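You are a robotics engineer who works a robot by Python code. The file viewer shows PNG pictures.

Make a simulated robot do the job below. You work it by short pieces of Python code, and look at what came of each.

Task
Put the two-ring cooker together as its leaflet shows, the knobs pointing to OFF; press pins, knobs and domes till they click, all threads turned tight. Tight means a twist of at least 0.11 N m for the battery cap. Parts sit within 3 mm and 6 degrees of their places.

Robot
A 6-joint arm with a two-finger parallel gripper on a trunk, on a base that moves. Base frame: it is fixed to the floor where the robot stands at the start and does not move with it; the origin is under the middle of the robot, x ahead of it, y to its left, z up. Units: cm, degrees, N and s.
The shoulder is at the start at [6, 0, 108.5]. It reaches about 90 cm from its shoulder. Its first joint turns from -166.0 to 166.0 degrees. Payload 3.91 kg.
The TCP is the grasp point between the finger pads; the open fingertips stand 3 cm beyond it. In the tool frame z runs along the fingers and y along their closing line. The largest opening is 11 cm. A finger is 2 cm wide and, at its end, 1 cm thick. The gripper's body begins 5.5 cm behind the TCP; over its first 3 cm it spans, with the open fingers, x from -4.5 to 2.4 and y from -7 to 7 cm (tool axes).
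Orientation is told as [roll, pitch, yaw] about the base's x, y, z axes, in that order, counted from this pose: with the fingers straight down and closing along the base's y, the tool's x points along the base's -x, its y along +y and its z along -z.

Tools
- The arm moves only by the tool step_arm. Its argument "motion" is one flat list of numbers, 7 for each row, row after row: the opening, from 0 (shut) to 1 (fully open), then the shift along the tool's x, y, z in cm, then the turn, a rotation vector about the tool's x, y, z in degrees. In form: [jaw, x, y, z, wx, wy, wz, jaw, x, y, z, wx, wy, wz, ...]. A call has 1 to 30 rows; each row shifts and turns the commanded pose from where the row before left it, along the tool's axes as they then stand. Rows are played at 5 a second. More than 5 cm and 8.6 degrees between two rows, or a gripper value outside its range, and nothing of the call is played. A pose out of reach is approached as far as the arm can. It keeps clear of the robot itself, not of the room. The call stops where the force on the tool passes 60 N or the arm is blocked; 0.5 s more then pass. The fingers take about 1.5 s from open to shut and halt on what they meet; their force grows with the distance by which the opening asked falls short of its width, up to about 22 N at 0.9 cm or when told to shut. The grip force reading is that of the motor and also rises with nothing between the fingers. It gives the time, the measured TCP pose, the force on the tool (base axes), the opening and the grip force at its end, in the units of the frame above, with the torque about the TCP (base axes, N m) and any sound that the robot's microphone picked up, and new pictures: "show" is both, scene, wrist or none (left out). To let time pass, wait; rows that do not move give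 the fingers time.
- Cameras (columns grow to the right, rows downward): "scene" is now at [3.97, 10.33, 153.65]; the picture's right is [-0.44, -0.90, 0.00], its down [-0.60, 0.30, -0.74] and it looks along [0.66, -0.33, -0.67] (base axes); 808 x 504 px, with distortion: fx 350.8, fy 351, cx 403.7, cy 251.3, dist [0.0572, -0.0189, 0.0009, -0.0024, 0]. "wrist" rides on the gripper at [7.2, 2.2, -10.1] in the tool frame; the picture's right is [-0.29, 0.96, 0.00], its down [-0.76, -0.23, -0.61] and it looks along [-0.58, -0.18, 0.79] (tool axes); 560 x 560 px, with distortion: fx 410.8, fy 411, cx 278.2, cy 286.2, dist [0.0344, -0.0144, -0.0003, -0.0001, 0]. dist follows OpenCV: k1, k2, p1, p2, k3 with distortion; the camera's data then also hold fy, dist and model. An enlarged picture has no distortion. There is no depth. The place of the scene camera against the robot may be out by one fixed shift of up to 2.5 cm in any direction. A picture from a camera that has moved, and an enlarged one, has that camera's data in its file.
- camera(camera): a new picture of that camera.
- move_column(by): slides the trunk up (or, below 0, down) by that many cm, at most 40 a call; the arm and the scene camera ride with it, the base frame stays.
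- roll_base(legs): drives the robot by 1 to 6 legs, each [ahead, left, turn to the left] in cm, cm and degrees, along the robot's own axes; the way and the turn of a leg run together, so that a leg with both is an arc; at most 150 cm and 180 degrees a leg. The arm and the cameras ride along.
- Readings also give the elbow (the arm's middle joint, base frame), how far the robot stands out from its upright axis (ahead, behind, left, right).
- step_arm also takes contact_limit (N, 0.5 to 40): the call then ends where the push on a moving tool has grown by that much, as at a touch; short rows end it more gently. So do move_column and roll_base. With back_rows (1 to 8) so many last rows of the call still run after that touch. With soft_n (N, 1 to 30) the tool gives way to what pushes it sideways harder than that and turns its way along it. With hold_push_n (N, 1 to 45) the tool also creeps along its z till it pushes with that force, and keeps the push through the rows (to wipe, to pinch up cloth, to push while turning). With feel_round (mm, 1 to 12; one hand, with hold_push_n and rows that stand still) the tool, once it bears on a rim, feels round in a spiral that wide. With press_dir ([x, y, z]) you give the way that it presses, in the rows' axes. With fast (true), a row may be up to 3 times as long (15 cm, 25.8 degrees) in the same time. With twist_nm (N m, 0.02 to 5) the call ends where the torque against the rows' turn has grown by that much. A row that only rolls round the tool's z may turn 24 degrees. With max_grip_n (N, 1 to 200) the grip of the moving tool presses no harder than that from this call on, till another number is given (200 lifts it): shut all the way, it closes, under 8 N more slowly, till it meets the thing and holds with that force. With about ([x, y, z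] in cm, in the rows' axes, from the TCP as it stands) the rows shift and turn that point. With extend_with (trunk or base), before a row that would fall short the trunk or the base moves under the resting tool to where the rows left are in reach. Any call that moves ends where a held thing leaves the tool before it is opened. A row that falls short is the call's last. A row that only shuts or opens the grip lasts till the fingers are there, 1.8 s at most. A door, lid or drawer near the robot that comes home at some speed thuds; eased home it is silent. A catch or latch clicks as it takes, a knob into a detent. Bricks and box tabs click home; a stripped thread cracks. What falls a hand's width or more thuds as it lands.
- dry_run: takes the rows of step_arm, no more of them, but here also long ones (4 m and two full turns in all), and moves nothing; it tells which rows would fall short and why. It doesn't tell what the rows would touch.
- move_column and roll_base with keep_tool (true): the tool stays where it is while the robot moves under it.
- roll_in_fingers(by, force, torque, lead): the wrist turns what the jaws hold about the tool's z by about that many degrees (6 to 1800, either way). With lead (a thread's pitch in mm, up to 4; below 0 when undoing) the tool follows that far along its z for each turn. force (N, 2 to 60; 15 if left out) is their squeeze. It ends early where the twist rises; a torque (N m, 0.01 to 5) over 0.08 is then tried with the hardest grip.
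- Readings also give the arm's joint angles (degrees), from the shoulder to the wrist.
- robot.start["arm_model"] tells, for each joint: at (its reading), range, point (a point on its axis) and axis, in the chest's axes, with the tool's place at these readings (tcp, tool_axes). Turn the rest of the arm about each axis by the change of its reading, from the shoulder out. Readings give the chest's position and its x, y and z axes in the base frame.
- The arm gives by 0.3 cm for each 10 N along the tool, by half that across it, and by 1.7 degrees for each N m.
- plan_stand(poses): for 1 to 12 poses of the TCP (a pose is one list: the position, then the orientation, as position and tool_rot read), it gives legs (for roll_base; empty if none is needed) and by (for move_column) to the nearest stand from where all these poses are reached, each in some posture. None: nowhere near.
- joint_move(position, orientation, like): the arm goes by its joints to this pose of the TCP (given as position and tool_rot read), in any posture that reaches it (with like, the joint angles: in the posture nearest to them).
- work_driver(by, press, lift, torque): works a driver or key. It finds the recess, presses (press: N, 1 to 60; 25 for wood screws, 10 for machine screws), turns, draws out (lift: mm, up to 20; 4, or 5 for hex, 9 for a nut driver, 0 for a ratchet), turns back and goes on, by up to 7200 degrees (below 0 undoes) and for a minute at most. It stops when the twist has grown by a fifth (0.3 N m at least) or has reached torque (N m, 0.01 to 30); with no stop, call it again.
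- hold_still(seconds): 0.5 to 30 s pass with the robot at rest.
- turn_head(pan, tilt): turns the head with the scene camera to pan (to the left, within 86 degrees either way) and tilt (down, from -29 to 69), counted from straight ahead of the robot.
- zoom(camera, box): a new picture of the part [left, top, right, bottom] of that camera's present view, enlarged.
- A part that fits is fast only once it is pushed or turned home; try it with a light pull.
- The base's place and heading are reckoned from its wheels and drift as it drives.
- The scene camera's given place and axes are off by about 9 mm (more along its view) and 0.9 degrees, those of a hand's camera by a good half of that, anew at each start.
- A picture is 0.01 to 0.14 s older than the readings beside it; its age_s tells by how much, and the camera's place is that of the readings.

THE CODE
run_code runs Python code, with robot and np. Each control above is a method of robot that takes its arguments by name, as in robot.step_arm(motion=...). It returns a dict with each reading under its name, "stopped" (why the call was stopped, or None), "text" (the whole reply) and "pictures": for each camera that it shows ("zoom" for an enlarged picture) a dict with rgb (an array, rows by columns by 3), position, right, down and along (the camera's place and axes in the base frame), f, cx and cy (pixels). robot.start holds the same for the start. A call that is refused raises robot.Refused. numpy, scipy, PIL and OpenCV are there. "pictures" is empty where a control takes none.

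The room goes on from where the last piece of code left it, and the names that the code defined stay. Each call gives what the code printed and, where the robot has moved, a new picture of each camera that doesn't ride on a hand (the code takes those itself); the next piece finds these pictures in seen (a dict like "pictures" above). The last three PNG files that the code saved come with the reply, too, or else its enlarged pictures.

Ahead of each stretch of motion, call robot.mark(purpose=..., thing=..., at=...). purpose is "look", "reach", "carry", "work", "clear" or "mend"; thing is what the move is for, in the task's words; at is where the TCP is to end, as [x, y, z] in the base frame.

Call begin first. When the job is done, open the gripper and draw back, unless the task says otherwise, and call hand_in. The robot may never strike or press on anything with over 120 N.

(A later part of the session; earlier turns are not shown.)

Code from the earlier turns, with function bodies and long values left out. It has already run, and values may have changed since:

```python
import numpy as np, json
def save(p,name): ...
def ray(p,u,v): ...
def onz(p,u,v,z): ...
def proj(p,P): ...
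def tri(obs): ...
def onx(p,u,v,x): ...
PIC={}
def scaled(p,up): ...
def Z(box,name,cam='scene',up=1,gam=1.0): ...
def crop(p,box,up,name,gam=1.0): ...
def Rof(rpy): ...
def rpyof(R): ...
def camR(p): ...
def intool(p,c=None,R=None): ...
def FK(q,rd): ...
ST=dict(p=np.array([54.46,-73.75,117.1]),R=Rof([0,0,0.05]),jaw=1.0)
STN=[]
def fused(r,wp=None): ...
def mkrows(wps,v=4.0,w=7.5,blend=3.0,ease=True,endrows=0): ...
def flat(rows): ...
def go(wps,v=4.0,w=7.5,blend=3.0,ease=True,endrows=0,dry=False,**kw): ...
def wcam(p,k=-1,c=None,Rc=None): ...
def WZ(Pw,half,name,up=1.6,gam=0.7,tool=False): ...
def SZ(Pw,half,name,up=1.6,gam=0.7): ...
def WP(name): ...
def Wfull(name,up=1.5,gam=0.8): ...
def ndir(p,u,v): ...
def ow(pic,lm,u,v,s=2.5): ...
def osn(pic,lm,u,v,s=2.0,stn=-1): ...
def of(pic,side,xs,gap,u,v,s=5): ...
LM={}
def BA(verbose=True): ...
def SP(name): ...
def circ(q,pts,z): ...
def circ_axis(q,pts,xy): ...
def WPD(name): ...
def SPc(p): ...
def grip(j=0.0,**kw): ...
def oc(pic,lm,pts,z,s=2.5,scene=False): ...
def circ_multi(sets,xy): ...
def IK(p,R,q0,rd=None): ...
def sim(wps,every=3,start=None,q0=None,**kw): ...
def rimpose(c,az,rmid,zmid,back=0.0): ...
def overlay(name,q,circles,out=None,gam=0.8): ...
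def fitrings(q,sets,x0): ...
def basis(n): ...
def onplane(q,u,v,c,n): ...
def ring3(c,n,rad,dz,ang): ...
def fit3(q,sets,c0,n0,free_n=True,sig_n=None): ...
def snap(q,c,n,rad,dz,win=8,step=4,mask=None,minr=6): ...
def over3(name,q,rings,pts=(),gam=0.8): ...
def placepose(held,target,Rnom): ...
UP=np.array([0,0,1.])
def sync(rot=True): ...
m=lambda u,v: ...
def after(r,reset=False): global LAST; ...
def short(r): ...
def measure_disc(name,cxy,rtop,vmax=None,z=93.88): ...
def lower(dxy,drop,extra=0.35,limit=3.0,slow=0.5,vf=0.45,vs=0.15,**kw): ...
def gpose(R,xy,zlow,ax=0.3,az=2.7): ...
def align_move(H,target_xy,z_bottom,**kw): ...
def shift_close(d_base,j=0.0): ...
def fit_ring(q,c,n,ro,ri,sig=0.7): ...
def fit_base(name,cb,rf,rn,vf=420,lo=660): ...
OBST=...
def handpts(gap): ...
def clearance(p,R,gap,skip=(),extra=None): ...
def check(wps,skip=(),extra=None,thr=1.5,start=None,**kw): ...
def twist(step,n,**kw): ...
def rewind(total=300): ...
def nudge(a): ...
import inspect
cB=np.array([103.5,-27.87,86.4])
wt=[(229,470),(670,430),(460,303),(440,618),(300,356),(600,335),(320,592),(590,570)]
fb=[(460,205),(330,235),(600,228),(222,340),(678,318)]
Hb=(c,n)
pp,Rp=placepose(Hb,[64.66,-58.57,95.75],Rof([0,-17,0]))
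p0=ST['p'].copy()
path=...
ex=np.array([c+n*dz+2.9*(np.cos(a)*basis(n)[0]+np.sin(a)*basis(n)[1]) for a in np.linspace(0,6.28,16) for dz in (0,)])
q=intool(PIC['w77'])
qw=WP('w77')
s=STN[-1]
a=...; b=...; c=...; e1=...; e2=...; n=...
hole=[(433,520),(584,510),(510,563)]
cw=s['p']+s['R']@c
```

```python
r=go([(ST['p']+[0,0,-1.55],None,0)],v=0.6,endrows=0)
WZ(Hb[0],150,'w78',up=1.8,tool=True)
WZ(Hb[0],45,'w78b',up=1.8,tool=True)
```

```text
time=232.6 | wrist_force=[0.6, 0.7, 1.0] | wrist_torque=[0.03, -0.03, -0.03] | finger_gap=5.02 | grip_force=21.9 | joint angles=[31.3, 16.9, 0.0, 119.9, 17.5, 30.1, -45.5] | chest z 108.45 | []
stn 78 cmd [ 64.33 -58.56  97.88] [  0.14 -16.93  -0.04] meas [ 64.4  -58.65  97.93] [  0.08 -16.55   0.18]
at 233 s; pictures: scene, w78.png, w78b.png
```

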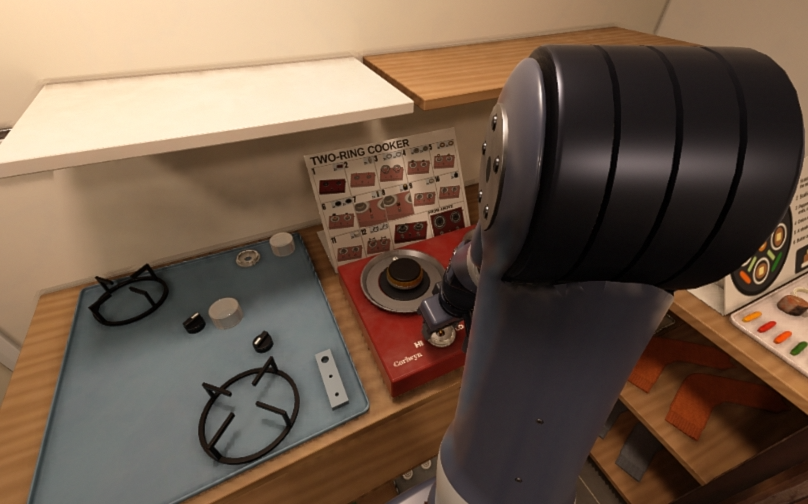

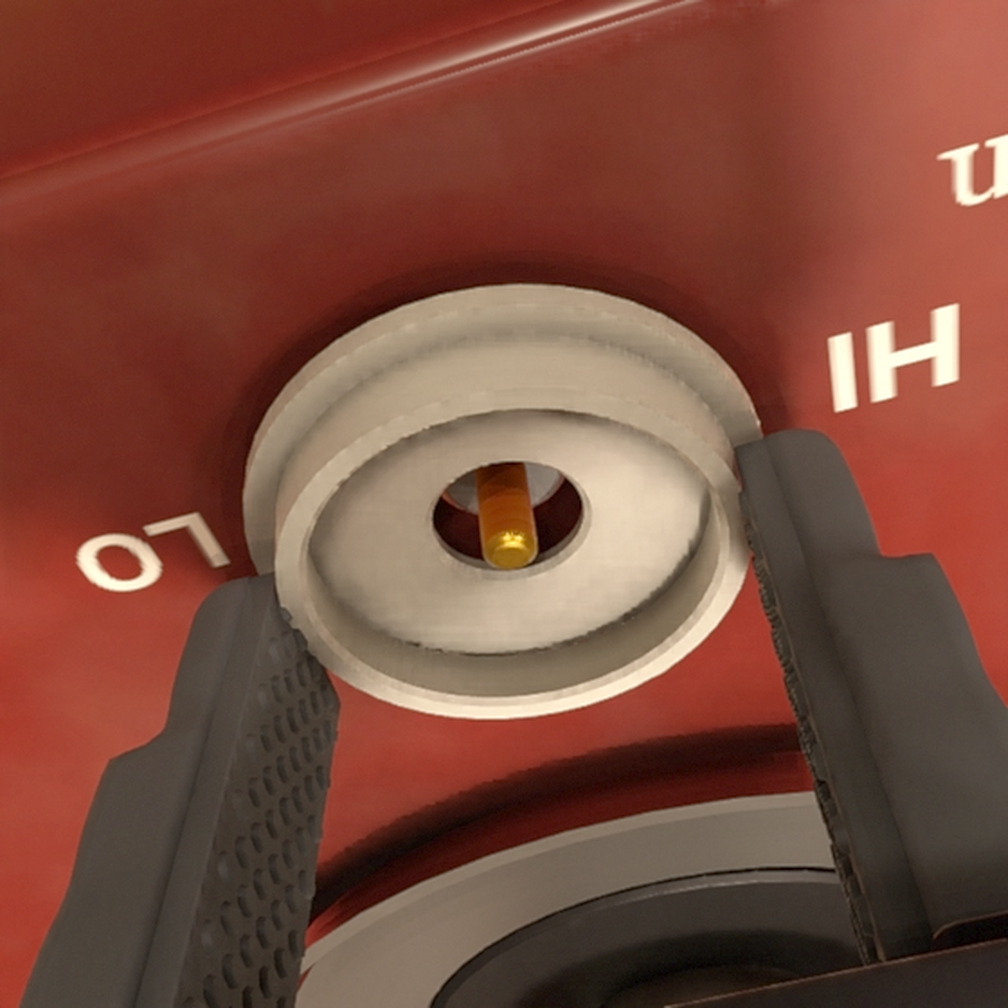

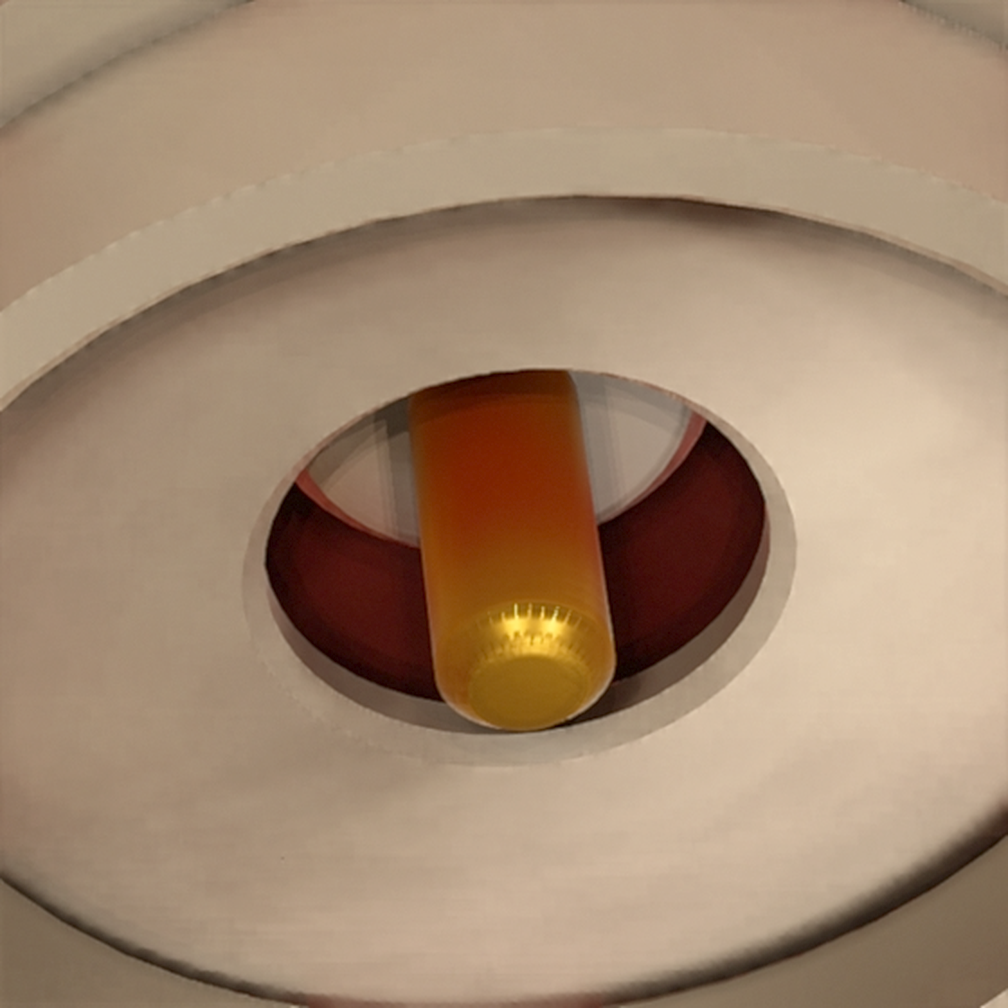

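```python
qw=WP('w78b'); s=STN[-1]
top=[(243,590),(797,545),(520,766),(550,368),(380,742),(700,690)]
low=[(266,565),(765,515),(350,668),(430,698),(690,650),(740,595)]
nut=[(310,480),(350,520),(410,542),(610,515),(665,470),(690,415)]
for ztip in (95.2,95.3,95.4): print('tip',onz(qw,528,693,ztip))
for zb in (94.15,94.3,94.45):
    print(zb,circ(qw,top,zb+0.3),circ(qw,low,zb+0.12))
for zn in (93.8,93.9,94.0): print('nut',circ(qw,nut,zn))
print(tri([(WP('w77'),500,466),(qw,528,693)]))
```

```text
tip [ 64.66 -58.65  95.2 ]
tip [ 64.55 -58.63  95.3 ]
tip [ 64.45 -58.61  95.4 ]
94.15 (array([ 64.86, -58.66,  94.45]), np.float64(0.9420677998625344), np.float64(0.033826540230636026)) (array([ 64.84, -58.64,  94.27]), np.float64(0.8698697587747088), np.float64(0.018534865122581734))
94.3 (array([ 64.71, -58.64,  94.6 ]), np.float64(0.929551256559634), np.float64(0.0333771125373874)) (array([ 64.69, -58.61,  94.42]), np.float64(0.8584938283848016), np.float64(0.018292470978922948))
94.45 (array([ 64.56, -58.61,  94.75]), np.float64(0.9170347132625823), np.float64(0.03292768484906461)) (array([ 64.55, -58.59,  94.57]), np.float64(0.8471178979982926), np.float64(0.018050076835978923))
nut (array([ 64.67, -58.65,  93.8 ]), np.float64(0.7143535899325066), np.float64(0.008279734999841581))
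nut (array([ 64.58, -58.63,  93.9 ]), np.float64(0.7083706648315746), np.float64(0.008210389738786406))
nut (array([ 64.48, -58.61,  94.  ]), np.float64(0.7023877397370338), np.float64(0.00814104448245856))
(array([ 65.2 , -58.74,  94.68]), [0.0, 0.0])
at 233 s; pictures: none, as the robot has not moved
```

```python
r=lower([-0.05,0.0],0.8,extra=0.3,limit=3.0,slow=0.6)
WZ(Hb[0],45,'w79b',up=1.8,tool=True)
```

```text
time=234.6 | wrist_force=[0.2, 0.5, 1.4] | wrist_torque=[-0.01, 0.02, -0.01] | finger_gap=5.02 | grip_force=22.2 | joint angles=[31.2, 18.2, 0.0, 120.5, 18.5, 28.2, -46.6] | chest z 108.45 | ["stopped in row 7: the force on the tool changed by as much as was asked; the commanded pose now lies on the row's line, as far along as the tool got"]
stn 79 cmd [ 64.44 -58.62  97.18] [  0.14 -16.93  -0.04] meas [ 64.44 -58.62  97.18] [  0.08 -16.59   0.15]
at 235 s; pictures: scene, w79b.png
```

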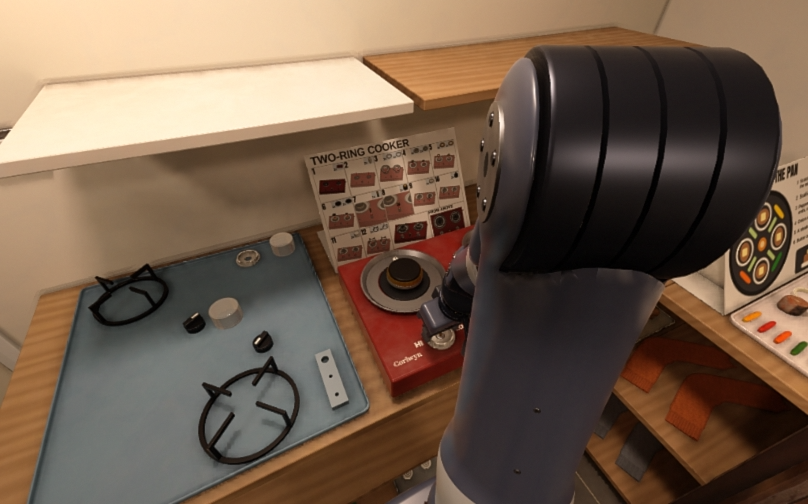

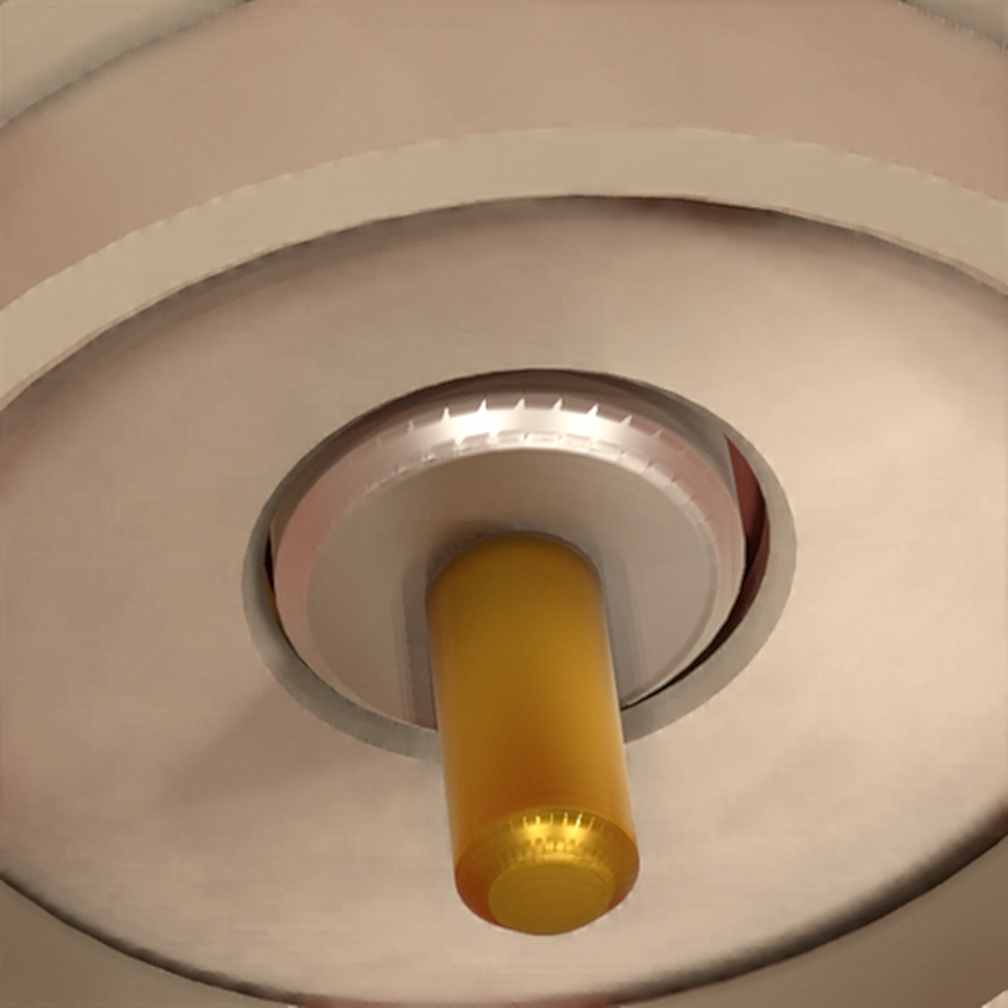

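```python
OBST['bezL']=(64.64,-58.6,2.9,94.7)
cF=np.array([112.5,-27.93,86.4])
for pit in (-26,-28,-30,-32):
    R=Rof([0,pit,11]); pgF=gpose(R,cF[:2],86.83,ax=0.5,az=2.8)
    w=pgF-20.5*R[:,2]; print(pit,pgF,w,np.linalg.norm(w-[34.15,-44,108.5]),IK(pgF,R,np.array([-13.1, 71.7, 0.0, 35.7, -0.7, 55.5, 3.3])))
    print('  corner',pgF+R@[1,0,3],pgF+R@[-1,0,3])
```

```text
-26 [111.74 -28.08  89.96] [102.91 -29.79 108.39] 70.2170709480668 (array([-11.53,  94.76,   0.  ,  -9.82,  -0.29,  69.02,   0.69]), np.float64(0.018710345657208312))
  corner [112.14 -28.    86.83] [113.91 -27.66  87.71]
-28 [111.64 -28.1   89.95] [102.2  -29.93 108.05] 69.48593831393481 (array([-11.53,  87.22,   0.  ,   6.48,  -0.34,  58.29,   0.76]), np.float64(5.202689167749556e-06))
  corner [112.16 -28.    86.83] [113.89 -27.66  87.77]
-30 [111.55 -28.11  89.93] [101.49 -30.07 107.68] 68.76962050127223 (array([-11.54,  84.25,   0.  ,  13.32,  -0.4 ,  52.42,   0.82]), np.float64(2.5142537564399847e-06))
  corner [112.17 -27.99  86.83] [113.87 -27.66  87.83]
-32 [111.46 -28.13  89.9 ] [100.8  -30.21 107.29] 68.06946659500088 (array([-11.55,  82.13,   0.  ,  18.46,  -0.46,  47.41,   0.88]), np.float64(1.3260459337292667e-06))
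  corner [112.19 -27.99  86.83] [113.85 -27.67  87.89]
at 235 s; pictures: none, as the robot has not moved
```

```python
RF=Rof([0,-30,11]); pgF=gpose(RF,cF[:2],86.83,ax=0.5,az=2.8)
p0=ST['p'].copy(); R0=ST['R']
ST['jaw']=0.56
path=[(p0+[0,0,3.0],None,0.56),([76,-48,101],None,0.58),([92,-36,98],Rof([0,-24,8]),0.58),(pgF+[-3,-0.8,4],RF,0.58),(pgF+[0,0,1.8],RF,0.58),(pgF+[0,0,0.9],RF,0.58)]
check(path,skip=('bezL',),thr=2.5,v=4.5,blend=2.5); sim(path,v=4.5,blend=2.5); ST['jaw']=0
```

```text
('finger', 'bezF') 0.38 at 42 / 43 [111.55 -28.11  90.83]
('finger', 'cooker') 1.16 at 0 / 43 [ 64.44 -58.62  97.93]
('finger', 'table') 1.33 at 42 / 43 [111.55 -28.11  90.83]
('finger', 'domeF') 1.41 at 42 / 43 [111.55 -28.11  90.83]
('finger', 'spL') 2.24 at 3 / 43 [ 65.98 -57.21 100.29]
('finger', 'trayL') 2.24 at 16 / 43 [ 80.61 -44.54 100.14]
0 [ 64.49 -58.58  99.26] [ 31.  15. 119.  16.  32. -44.] wrist [ 58.53 -58.62 118.87] err 0.00
3 [ 72.94 -50.81 100.78] [ 12.  19. 109.   6.  35. -16.] wrist [ 66.98 -50.85 120.4 ] err 0.00
6 [ 82.88 -42.84  99.71] [ -0.  30. 100.   5.  23.  -7.] wrist [ 73.52 -43.58 117.94] err 0.00
9 [ 93.2  -35.52  97.7 ] [-8. 43. 87.  1. 10. -1.] wrist [ 80.12 -37.45 113.37] err 0.00
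12 [104.7  -30.56  94.87] [-11.  63.  50.  -1.  35.   1.] wrist [ 93.86 -32.53 112.16] err 0.00
15 [111.55 -28.11  90.83] [-12.  83.  13.  -0.  53.   1.] wrist [101.49 -30.07 108.58] err 0.00
rows 16 max step 18.214118700842278
at 235 s; pictures: none, as the robot has not moved
```

```python
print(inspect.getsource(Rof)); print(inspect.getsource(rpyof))
R0=np.diag([-1.,1.,-1.]); print(rpyof(RF),rpyof(ST['R']))
# names that helpers depend on
import types
used=set()
for k,v in list(globals().items()):
    if isinstance(v,types.FunctionType) and v.__globals__ is globals():
        def rec(co):
            used.update(co.co_names)
            for c_ in co.co_consts:
                if isinstance(c_,types.CodeType): rec(c_)
        rec(v.__code__)
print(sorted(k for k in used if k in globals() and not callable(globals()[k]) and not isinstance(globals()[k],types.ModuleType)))
ST['jaw']=0.56
path=[(p0+[0,0,3.0],None,0.56),([76,-48,101],None,0.58),([92,-36,98],Rof([0,-24,8]),0.58),(pgF+[-3,-0.8,4],RF,0.58),(pgF+[0,0,1.8],RF,0.58),(pgF+[0,0,0.9],RF,0.58)]
check(path,skip=('bezL',),thr=2.5,v=4.5,blend=2.5); sim(path,v=4.5,blend=2.5); ST['jaw']=0
```

```text
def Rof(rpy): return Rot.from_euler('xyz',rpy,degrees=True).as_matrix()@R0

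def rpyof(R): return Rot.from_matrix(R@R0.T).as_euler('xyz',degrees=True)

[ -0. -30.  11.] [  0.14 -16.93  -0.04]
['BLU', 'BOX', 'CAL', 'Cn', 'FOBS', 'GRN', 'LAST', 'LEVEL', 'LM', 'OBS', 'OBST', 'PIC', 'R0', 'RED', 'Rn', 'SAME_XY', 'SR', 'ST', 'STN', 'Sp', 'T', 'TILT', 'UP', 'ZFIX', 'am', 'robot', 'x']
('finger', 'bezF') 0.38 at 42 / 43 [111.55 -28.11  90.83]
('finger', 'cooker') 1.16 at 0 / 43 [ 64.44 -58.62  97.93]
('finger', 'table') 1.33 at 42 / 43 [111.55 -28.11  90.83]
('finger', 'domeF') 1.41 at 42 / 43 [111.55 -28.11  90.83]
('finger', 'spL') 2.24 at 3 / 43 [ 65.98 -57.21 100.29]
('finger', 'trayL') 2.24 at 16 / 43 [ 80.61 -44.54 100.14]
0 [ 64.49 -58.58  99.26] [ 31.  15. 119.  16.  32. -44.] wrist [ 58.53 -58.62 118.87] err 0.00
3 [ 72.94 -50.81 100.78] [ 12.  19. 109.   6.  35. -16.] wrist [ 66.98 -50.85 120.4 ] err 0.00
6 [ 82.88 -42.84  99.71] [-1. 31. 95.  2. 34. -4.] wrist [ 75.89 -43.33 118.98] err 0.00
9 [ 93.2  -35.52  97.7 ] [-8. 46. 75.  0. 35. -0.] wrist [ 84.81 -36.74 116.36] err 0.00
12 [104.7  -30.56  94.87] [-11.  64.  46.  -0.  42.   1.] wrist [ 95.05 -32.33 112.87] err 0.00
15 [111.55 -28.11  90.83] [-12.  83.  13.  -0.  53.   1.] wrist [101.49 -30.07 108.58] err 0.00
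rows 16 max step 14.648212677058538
at 235 s; pictures: none, as the robot has not moved
```

```python
robot.mark(purpose='clear',thing='knob guard ring',at=list(map(float,p0+[0,0,3])))
grip(0.56)
robot.mark(purpose='reach',thing='knob guard ring',at=list(map(float,pgF)))
r=go(path,v=4.5,blend=2.5,endrows=1)
WZ(cF+[0,0,0.5],150,'w80',up=1.8)
SZ([64.64,-58.6,94],22,'s80',up=1.2)
```

```text
time=235.2 | wrist_force=[-0.7, -0.3, -0.4] | wrist_torque=[-0.01, -0.01, -0.01] | finger_gap=6.15 | grip_force=0.0 | joint angles=[31.2, 18.2, 0.0, 120.5, 18.5, 28.2, -46.6] | chest z 108.45 | ['mean force: [-0.02, -0.39, 0.66]']
time=239.8 | wrist_force=[-0.2, 0.2, -0.1] | wrist_torque=[0.0, 0.0, 0.03] | finger_gap=6.41 | grip_force=0.1 | joint angles=[-11.5, 82.2, 0.0, 15.8, -0.1, 51.9, 0.5] | chest z 108.4 | []
stn 80 cmd [111.55 -28.11  90.83] [  0. -30.  11.] meas [111.37 -27.99  90.87] [  0.07 -29.95  11.15]
at 240 s; pictures: scene, w80.png, s80.png
```

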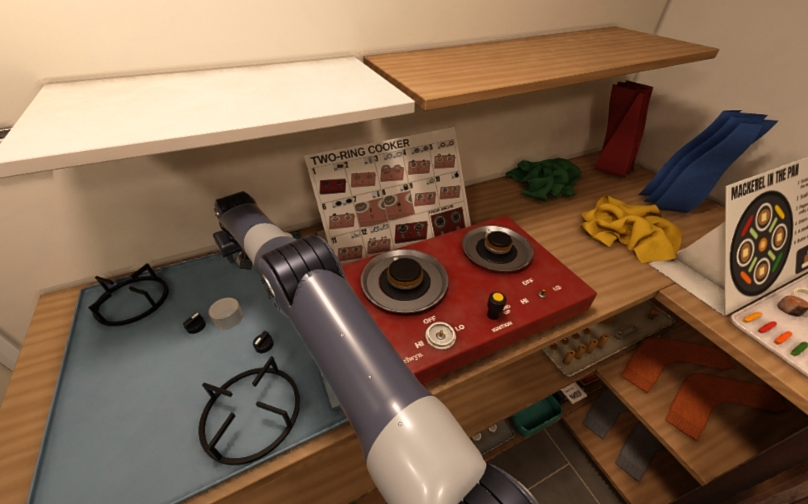

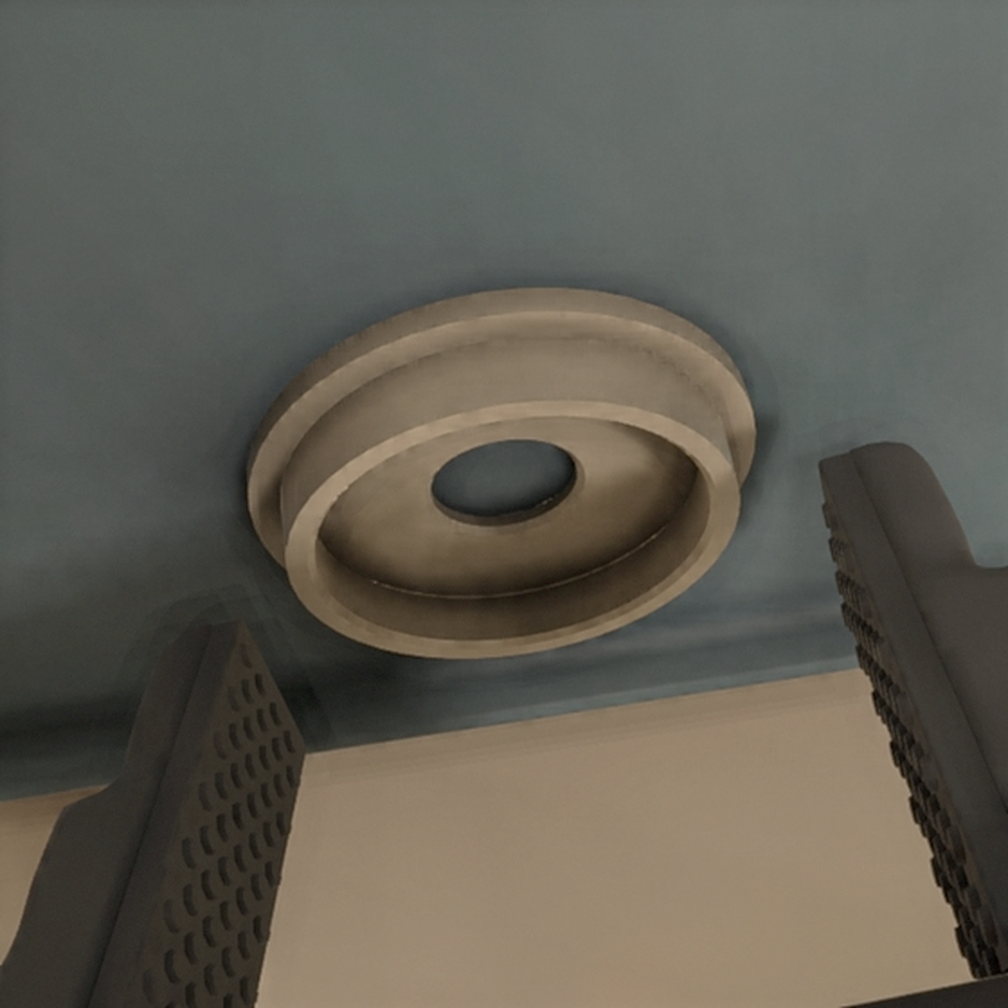

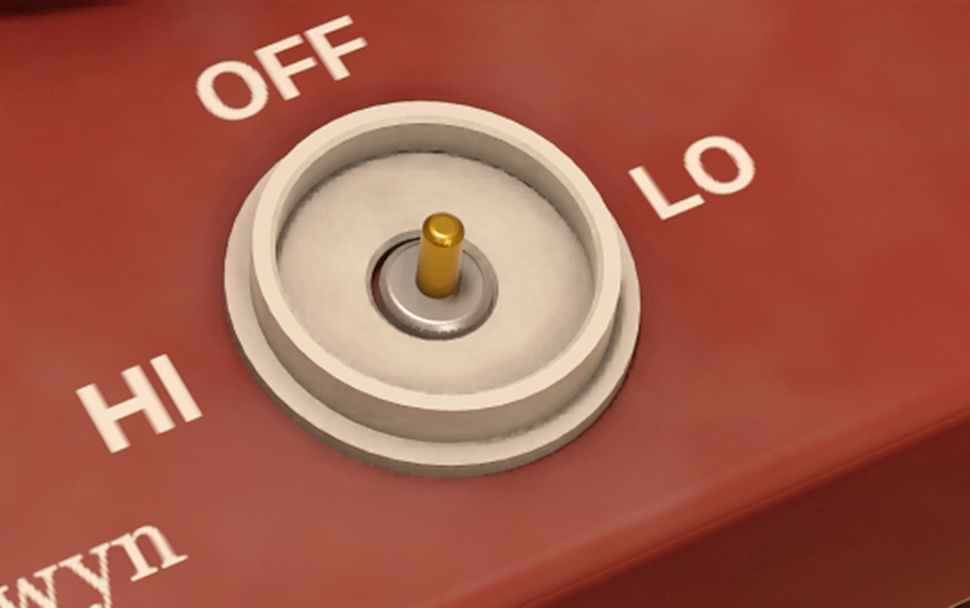

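```python
def fitbez(q,c,n,mA,mB,free=False,sig=2):
    for win in (12,8,5):
        a=snap(q,c,n,2.89,0,win=win,mask=mA); b=snap(q,c,n,2.60,1.1,win=win,mask=mB)
        c,n,e1,e2=fit3(q,[(a,2.89,0),(b,2.60,1.1)],c,n,free_n=free,sig_n=sig)
    print('bez',c,n,round(e1,3),round(e2,3),len(a),len(b)); return c,n,a+b
q=WP('w80')
c,n,e1,e2=fit3(q,[([(540,288),(400,313),(280,397),(680,315),(745,390),(249,480)],2.89,0),([(480,658),(350,638),(620,627),(720,555),(288,570)],2.6,1.1)],cF,UP,free_n=False); print(c,e1)
c,n,pts=fitbez(q,c,UP,lambda u,v:v<480-(u-250)*0.15,lambda u,v:v>575-(u-280)*0.15)
over3('w80',q,[(c,n,2.89,0),(c,n,2.6,1.1)],pts)
cFm=c
q=WP('w75'); print(fitbez(q,cB,UP,lambda u,v:v<480-(u-220)*0.1,lambda u,v:v>600-(u-260)*0.1)[0])
```

```text
[112.5  -27.88  86.42] 0.025517650582692397
bez [112.51 -27.89  86.41] [-0.  0.  1.] 0.052 0.013 38 47
bez [103.5  -27.84  86.38] [-0. -0.  1.] 0.04 0.012 38 44
[103.5  -27.84  86.38]
at 240 s; pictures: w80.png
```

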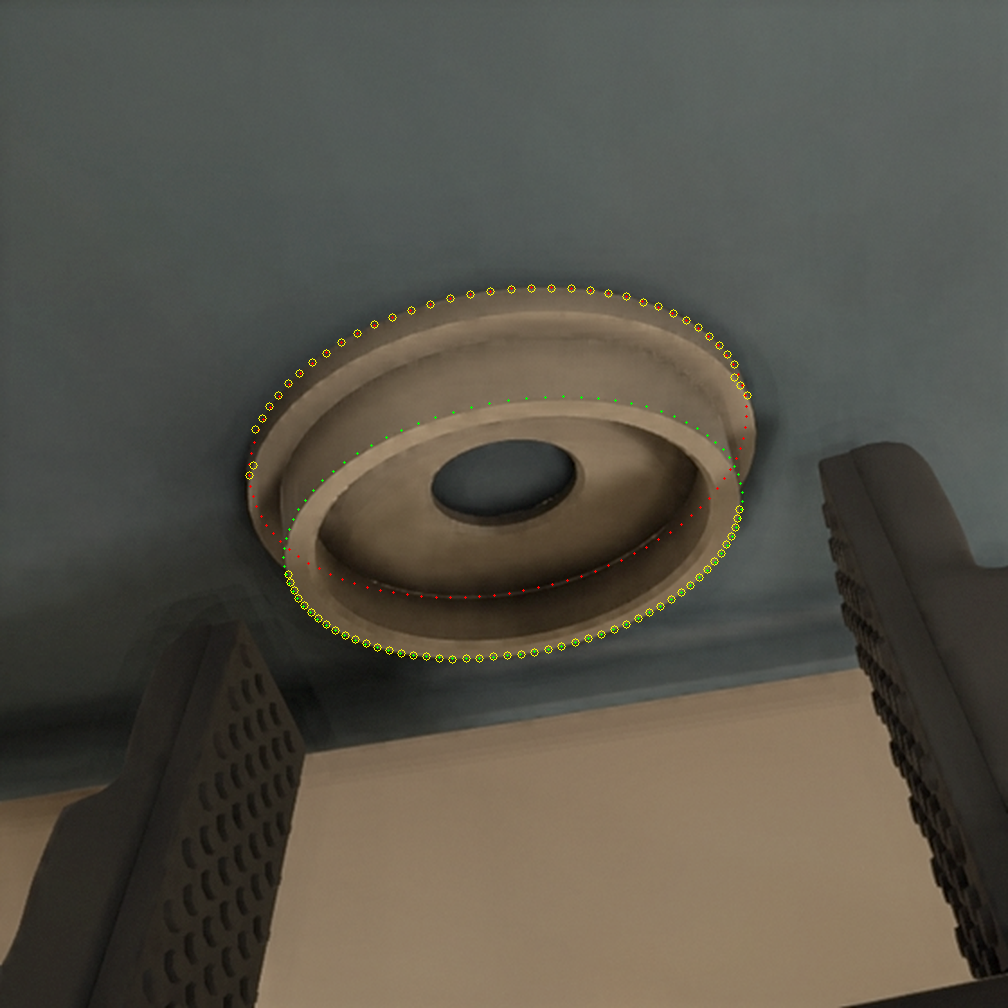

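```python
qt=intool(PIC['w80'])
for (u,v),yy in (((243,620),-3.2),((820,460),3.2),((305,755),-3.2)):
    o,dv=ray(qt,u,v); 
    print('on z=3',o+dv*(3-o[2])/dv[2])
s=STN[-1]; pgm=gpose(s['R'],cFm[:2],86.84,ax=0.48,az=2.8); d=pgm-s['p']; print(pgm,d)
```

```text
on z=3 [ 0.94 -3.29  3.  ]
on z=3 [0.97 3.31 3.  ]
on z=3 [-1.06 -3.35  3.  ]
[111.55 -28.09  89.94] [ 0.17 -0.1  -0.93]
at 240 s; pictures: none, as the robot has not moved
```

```python
dd=ST['R'].T@d
r=robot.step_arm(motion=flat([[0.58,*(dd*0.7),0,0,0],[0.53,*(dd*0.3),0,0,0],[0,0,0,0,0,0,0]])); ST['p']=ST['p']+d; ST['jaw']=0; short(r); after(r)
WZ(cFm+[0,0,0.5],150,'w81',up=1.8)
q=WP('w81'); s=STN[-1]
c,n,pts=fitbez(q,cFm,UP,lambda u,v:v<440-(u-250)*0.15,lambda u,v:v>570-(u-280)*0.1 and 350<u<720,free=True)
over3('w81',q,[(c,n,2.89,0),(c,n,2.6,1.1)],pts)
Hb2=(s['R'].T@(c-s['p']),s['R'].T@n); print(Hb2)
```

```text
time=241.4 | wrist_force=[0.6, -0.8, 3.3] | wrist_torque=[-0.01, -0.03, 0.01] | finger_gap=5.02 | grip_force=22.3 | joint angles=[-11.5, 83.3, 0.0, 15.0, -0.3, 51.7, 0.5] | chest z 108.41 | []
stn 81 cmd [111.73 -28.22  89.9 ] [  0. -30.  11.] meas [111.46 -28.07  89.94] [ -0.07 -29.83  11.28]
bez [112.42 -27.86  86.41] [ 0. -0.  1.] 0.018 0.007 32 30
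(array([0.9 , 0.02, 3.55]), array([-0.5 , -0.  , -0.87]))
at 241 s; pictures: scene, w81.png
```

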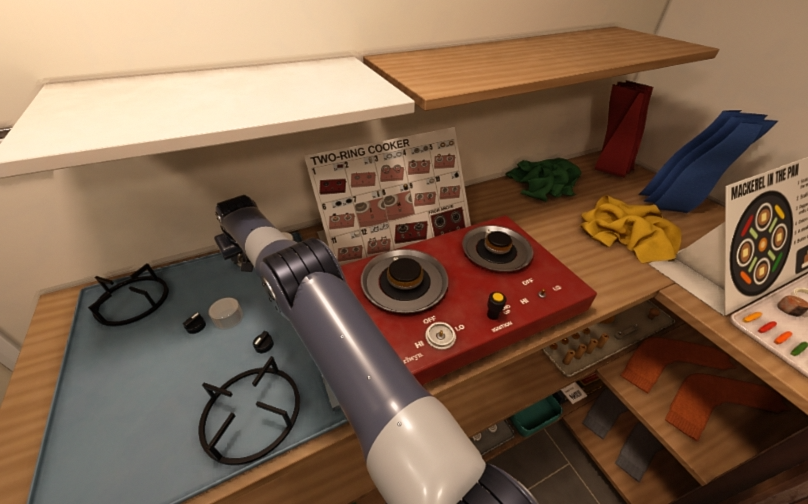

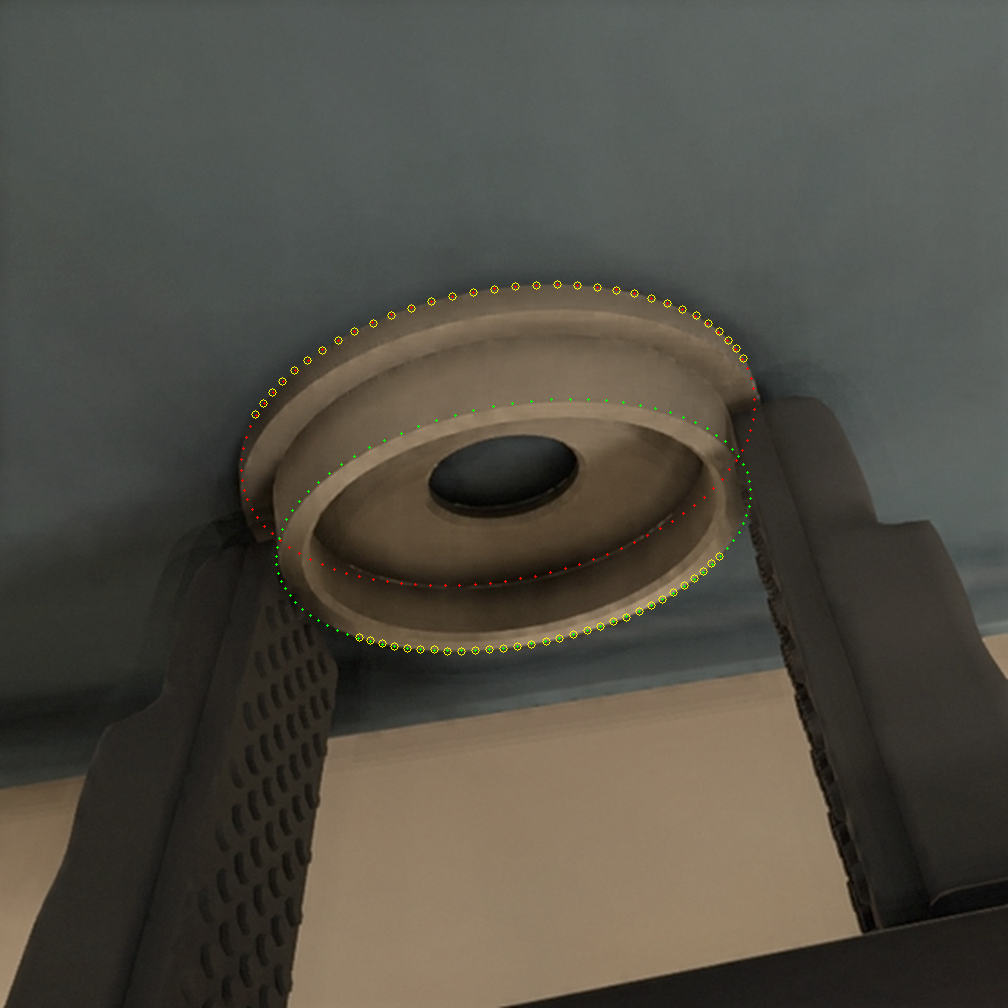

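```python
def heldring(H,r,dzs=(0,)):
    c,n=H; a_,b_,n=basis(n)
    return np.array([c+n*dz+r*(np.cos(t)*a_+np.sin(t)*b_) for t in np.linspace(0,2*np.pi,24,endpoint=False) for dz in dzs])
p0=ST['p'].copy()
for yaw in (0,-10):
    pp,Rp=placepose(Hb2,[64.1,-84.06,95.7],Rof([0,-30,yaw])); print(pp,rpyof(Rp))
    path=[(p0+[-0.3,0,2.5],None,0),([99,-35,98.5],None,0),([88,-47,103],Rof([0,-30,5]),0),([72,-73,103.3],Rp,0),(pp+[0.6,0.8,2],Rp,0),(pp+[0,0,0.7],Rp,0),(pp,Rp,0)]
    sim(path,v=4.5,blend=3)
check(path,skip=('bezF',),gap=5.1,extra=heldring(Hb2,2.9),thr=2.5,v=4.5)
```

```text
[ 63.11 -84.07  99.23] [ -0.16 -29.95   0.08]
0 [111.35 -28.29  91.97] [-11.  81.  16.  -0.  53.   1.] wrist [101.28 -30.25 109.73] err 0.00
3 [101.45 -33.66  97.3 ] [-8. 55. 58.  2. 36. -4.] wrist [ 91.39 -35.62 115.05] err 0.00
6 [ 92.42 -42.18 101.19] [ -0.  39.  81.   7.  30. -12.] wrist [ 82.25 -43.5  118.95] err 0.00
9 [ 84.67 -52.42 103.06] [ 13.  29.  95.  18.  29. -30.] wrist [ 74.44 -53.12 120.82] err 0.00
12 [ 77.78 -63.61 103.19] [ 31.  26.  99.  30.  33. -55.] wrist [ 67.54 -63.91 120.95] err 0.00
15 [ 70.68 -74.62 102.96] [ 50.  28.  96.  35.  41. -74.] wrist [ 60.44 -74.58 120.72] err 0.00
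18 [ 63.41 -83.67 100.59] [ 65.  35.  90.  38.  48. -89.] wrist [ 53.18 -83.62 118.35] err 0.00
19 [ 63.11 -84.07  99.23] [ 65.  36.  90.  39.  46. -91.] wrist [ 52.87 -84.03 116.99] err 0.00
rows 20 max step 16.738262098430628
[ 63.12 -83.9   99.23] [ -0.16 -29.95  -9.92]
0 [111.35 -28.29  91.97] [-11.  81.  16.  -0.  53.   1.] wrist [101.29 -30.25 109.72] err 0.00
3 [101.47 -33.65  97.29] [-8. 56. 58.  2. 36. -4.] wrist [ 91.41 -35.61 115.04] err 0.00
6 [ 92.45 -42.15 101.18] [ -0.  39.  81.   7.  30. -12.] wrist [ 82.28 -43.47 118.93] err 0.00
9 [ 84.7  -52.36 103.06] [ 12.  29.  95.  15.  28. -26.] wrist [ 74.46 -52.69 120.82] err 0.00
12 [ 77.83 -63.53 103.19] [ 30.  25. 100.  25.  30. -44.] wrist [ 67.62 -62.7  120.95] err 0.00
15 [ 70.74 -74.52 102.97] [ 48.  26.  99.  32.  35. -61.] wrist [ 60.67 -72.7  120.74] err 0.00
18 [ 63.42 -83.49 100.59] [ 63.  33.  94.  38.  41. -79.] wrist [ 53.35 -81.67 118.35] err 0.00
19 [ 63.12 -83.9   99.23] [ 64.  34.  94.  39.  40. -82.] wrist [ 53.05 -82.08 116.99] err 0.00
rows 20 max step 16.708086858683565
('held', 'table') 0.7 at 0 / 56 [111.64 -28.22  90.64]
('finger', 'table') 1.14 at 0 / 56 [111.64 -28.22  90.64]
('held', 'bluerimB') 1.5 at 0 / 56 [111.64 -28.22  90.64]
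('held', 'burL') 1.7 at 28 / 56 [ 84.15 -53.25 103.07]
('finger', 'domeF') 1.83 at 3 / 56 [109.39 -29.33  93.4 ]
('finger', 'spR') 1.96 at 55 / 56 [ 63.12 -83.9   99.23]
('held', 'spR') 2.08 at 55 / 56 [ 63.12 -83.9   99.23]
('held', 'cooker') 2.1 at 55 / 56 [ 63.12 -83.9   99.23]
('finger', 'burL') 2.14 at 29 / 56 [ 83.37 -54.52 103.09]
('held', 'domeF') 2.23 at 4 / 56 [108.19 -29.98  93.99]
('held', 'pinL') 2.39 at 31 / 56 [ 81.82 -57.05 103.12]
at 241 s; pictures: none, as the robot has not moved
```

```python
robot.mark(purpose='carry',thing='knob guard ring',at=[63.12,-83.9,97.1])
r=go(path,v=4.5,blend=3,endrows=1); del OBST['bezF']
WZ(Hb2[0],150,'w82',up=1.8,tool=True)
q=intool(PIC['w82']); s=STN[-1]
c,n,pts=fitbez(q,Hb2[0],Hb2[1],lambda u,v:v<440-(u-250)*0.15,lambda u,v:v>570-(u-280)*0.1 and 350<u<720,free=True)
print('world',s['p']+s['R']@c,s['R']@n)
over3('w82',q,[(c,n,2.89,0),(c,n,2.6,1.1),(s['R'].T@(LM['spR']-s['p']),s['R'].T@UP,0.3,0)],pts)
```

```text
time=246.4 | wrist_force=[0.3, -0.3, -0.2] | wrist_torque=[0.02, 0.0, 0.03] | finger_gap=5.02 | grip_force=22.7 | joint angles=[64.0, 34.5, 0.0, 94.1, 39.5, 39.5, -82.8] | chest z 108.49 | []
stn 82 cmd [ 63.12 -83.9   99.23] [ -0.16 -29.95  -9.92] meas [ 62.95 -84.05  99.05] [ -0.33 -30.03  -9.52]
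bez [0.89 0.02 3.59] [-0.5  -0.   -0.87] 0.015 0.006 26 30
world [ 63.96 -84.22  95.5 ] [-0.01  0.    1.  ]
at 246 s; pictures: scene, w82.png
```

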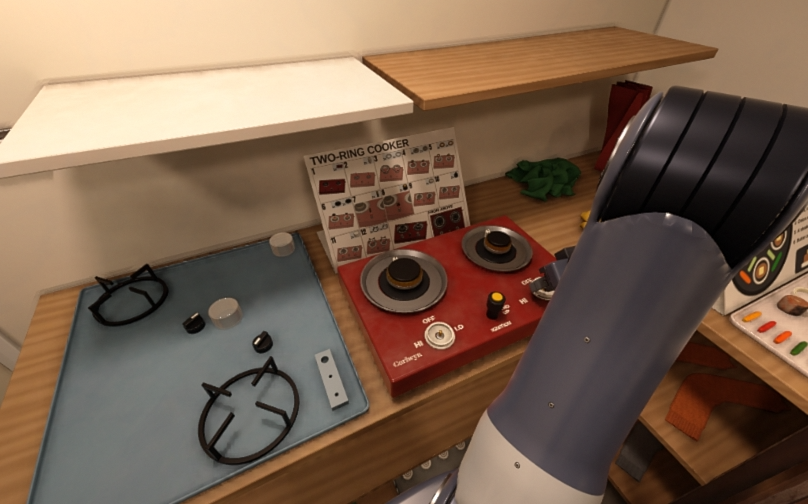

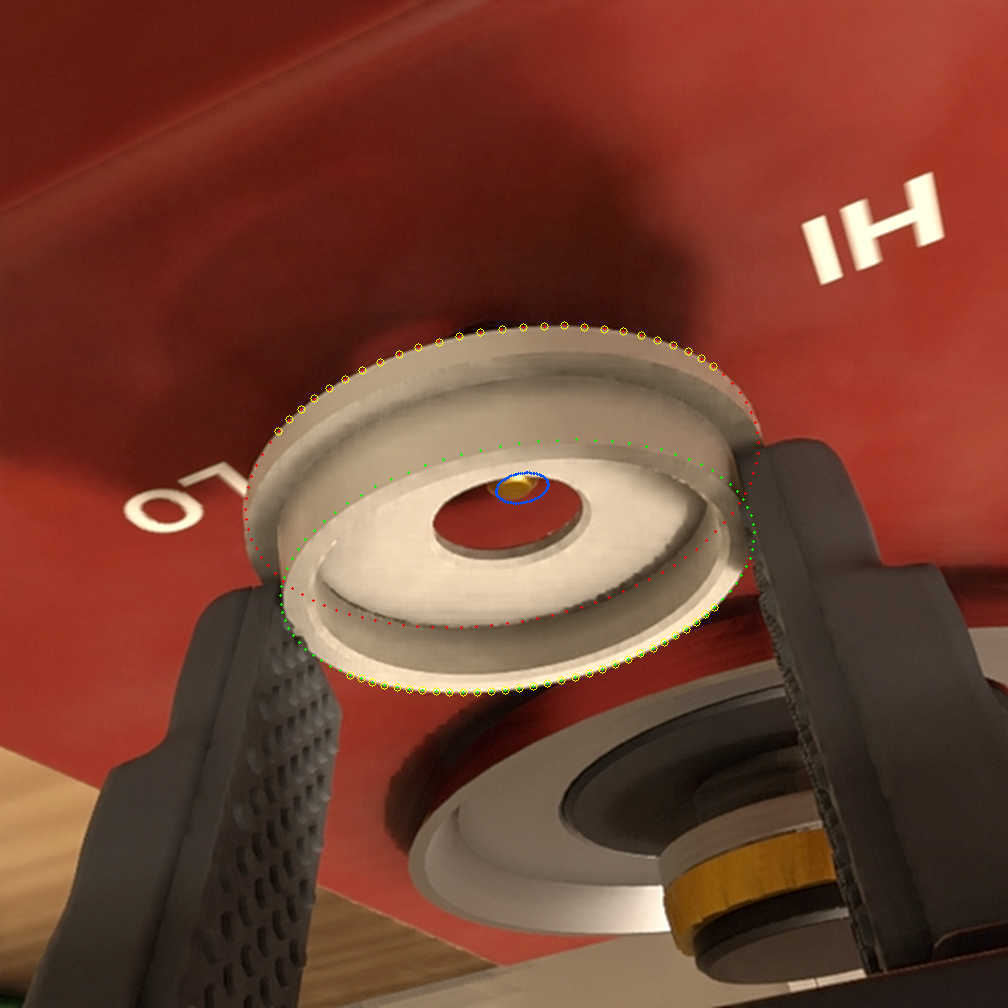

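```python
Hb2=(c,n); cw=s['p']+s['R']@c
qw=WP('w82'); tip=onz(qw,514,490,95.3); print(tip,cw)
dxy=np.array([64.1,tip[1]])-cw[:2]; print(dxy)
r=go([(ST['p']+[dxy[0],dxy[1],-0.4],None,0),(ST['p']+[dxy[0],dxy[1],-1.3],None,0)],v=0.6,blend=0.2)
WZ(Hb2[0],45,'w83b',up=1.8,tool=True)
```

```text
[ 64.11 -84.13  95.3 ] [ 63.96 -84.22  95.5 ]
[0.14 0.08]
time=247.5 | wrist_force=[-0.2, -0.1, -0.1] | wrist_torque=[-0.01, 0.0, -0.01] | finger_gap=5.02 | grip_force=22.2 | joint angles=[63.6, 35.8, 0.0, 94.7, 41.0, 37.9, -84.4] | chest z 108.49 | []
stn 83 cmd [ 63.26 -83.81  97.93] [ -0.16 -29.95  -9.92] meas [ 63.21 -83.82  97.87] [ -0.28 -30.11  -9.56]
at 248 s; pictures: scene, w83b.png
```

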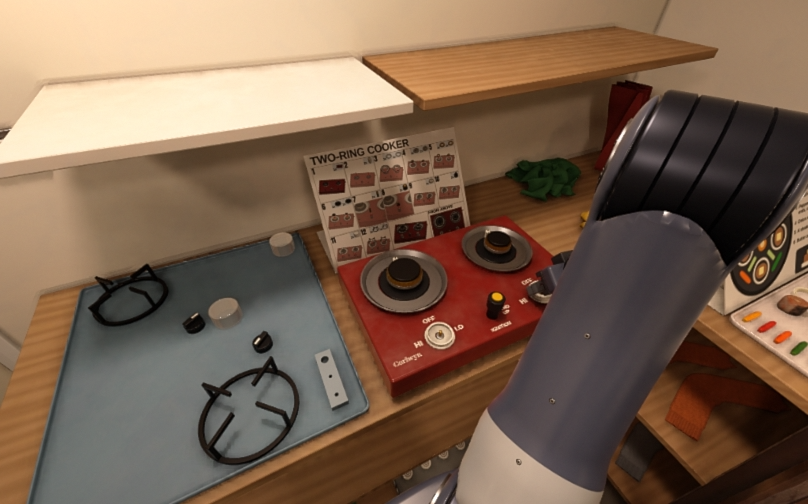

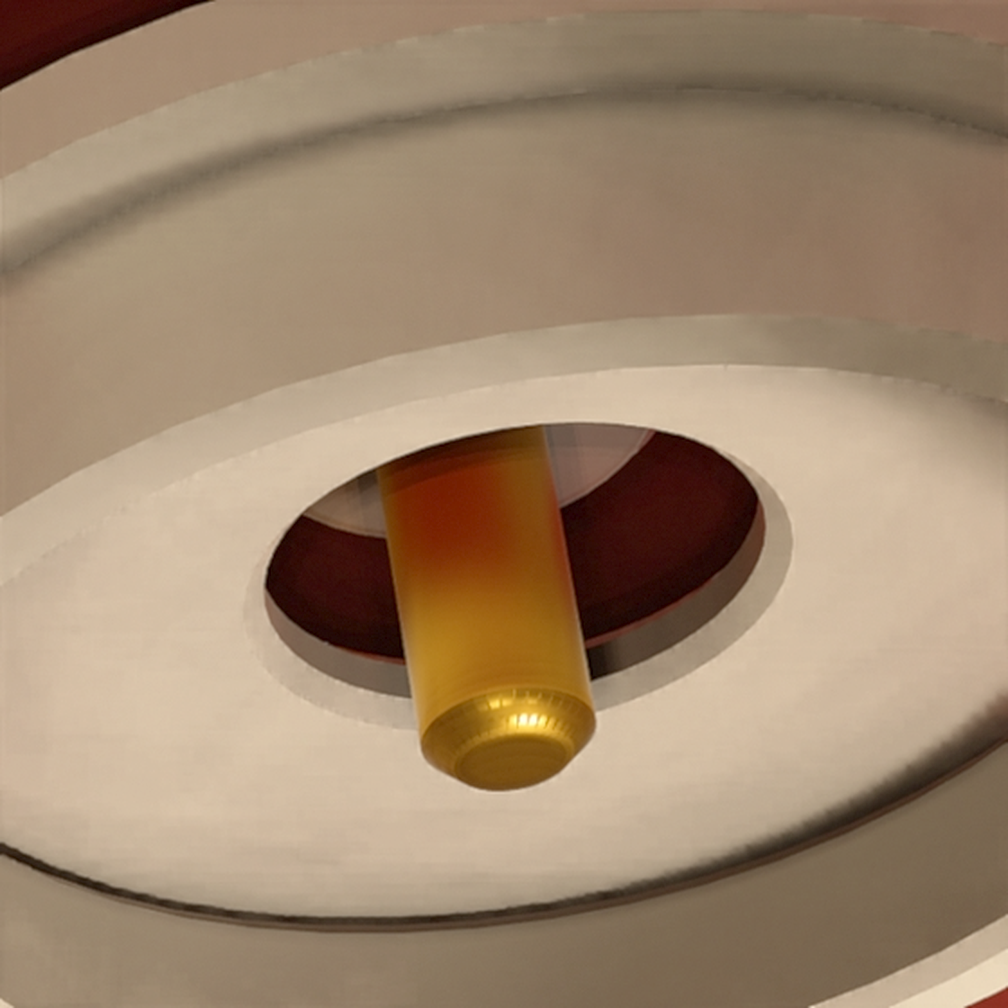

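```python
q79=WP('w79b')
top79=[(243,590),(797,545),(550,368),(380,742),(700,690),(300,470),(700,405)]
nutflat=[(307,600),(717,570),(520,447),(350,690),(680,668),(400,470),(640,475)]
s79=STN[79]; zb=93.52
ct,rt,_=circ(q79,top79,zb+0.3); print('hole top',ct,rt)
for zn in (93.75,93.8,93.85,93.9): 
    cn,rn,_=circ(q79,nutflat,zn); o,dv=ray(q79,550,895); t=((cn[:2]-o[:2])@dv[:2])/(dv[:2]@dv[:2]); print(zn,cn,rn,'tip',o+t*dv)
qw=WP('w83b'); s=STN[-1]; cw=s['p']+s['R']@Hb2[0]; print('ring',cw)
top=[(245,600),(792,540),(590,422),(330,705),(700,660),(400,460),(760,470)]
print(circ(qw,top,cw[2]+0.3))
for ztip in (95.2,95.3): print('tip',onz(qw,511,763,ztip))
print(circ(qw,[(305,515),(345,532),(383,537),(562,507),(610,477),(652,437)],93.8))
```

```text
hole top [ 64.78 -58.61  93.82] 0.9241834943462192
93.75 [ 64.95 -58.68  93.75] 0.7069238982250741 tip [ 64.95 -58.68  95.11]
93.8 [ 64.9  -58.67  93.8 ] 0.7037761961866484 tip [ 64.9  -58.67  95.15]
93.85 [ 64.85 -58.67  93.85] 0.7006284941506512 tip [ 64.85 -58.66  95.2 ]
93.9 [ 64.8  -58.66  93.9 ] 0.6974807921138554 tip [ 64.8  -58.66  95.24]
ring [ 64.23 -83.99  94.32]
(array([ 64.26, -83.99,  94.62]), np.float64(0.9296119345913805), np.float64(0.017020585159975954))
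tip [ 64.39 -84.18  95.2 ]
tip [ 64.22 -84.12  95.3 ]
(array([ 64.41, -84.17,  93.8 ]), np.float64(0.7394052989261434), np.float64(0.00789078164354462))
at 248 s; pictures: none, as the robot has not moved
```

```python
r=lower([-0.02,-0.13],0.78,extra=0.3,limit=3.0,slow=0.6)
WZ(Hb2[0],45,'w84b',up=1.8,tool=True)
```

```text
time=249.1 | wrist_force=[0.1, -0.7, 0.4] | wrist_torque=[0.0, 0.04, -0.03] | finger_gap=5.02 | grip_force=21.7 | joint angles=[63.6, 36.5, 0.0, 94.6, 41.5, 37.4, -85.1] | chest z 108.49 | ["stopped in row 5: the force on the tool changed by as much as was asked; the commanded pose now lies on the row's line, as far along as the tool got"]
stn 84 cmd [ 63.25 -83.97  97.36] [ -0.16 -29.95  -9.92] meas [ 63.25 -83.97  97.36] [ -0.3  -30.15  -9.5 ]
at 249 s; pictures: scene, w84b.png
```

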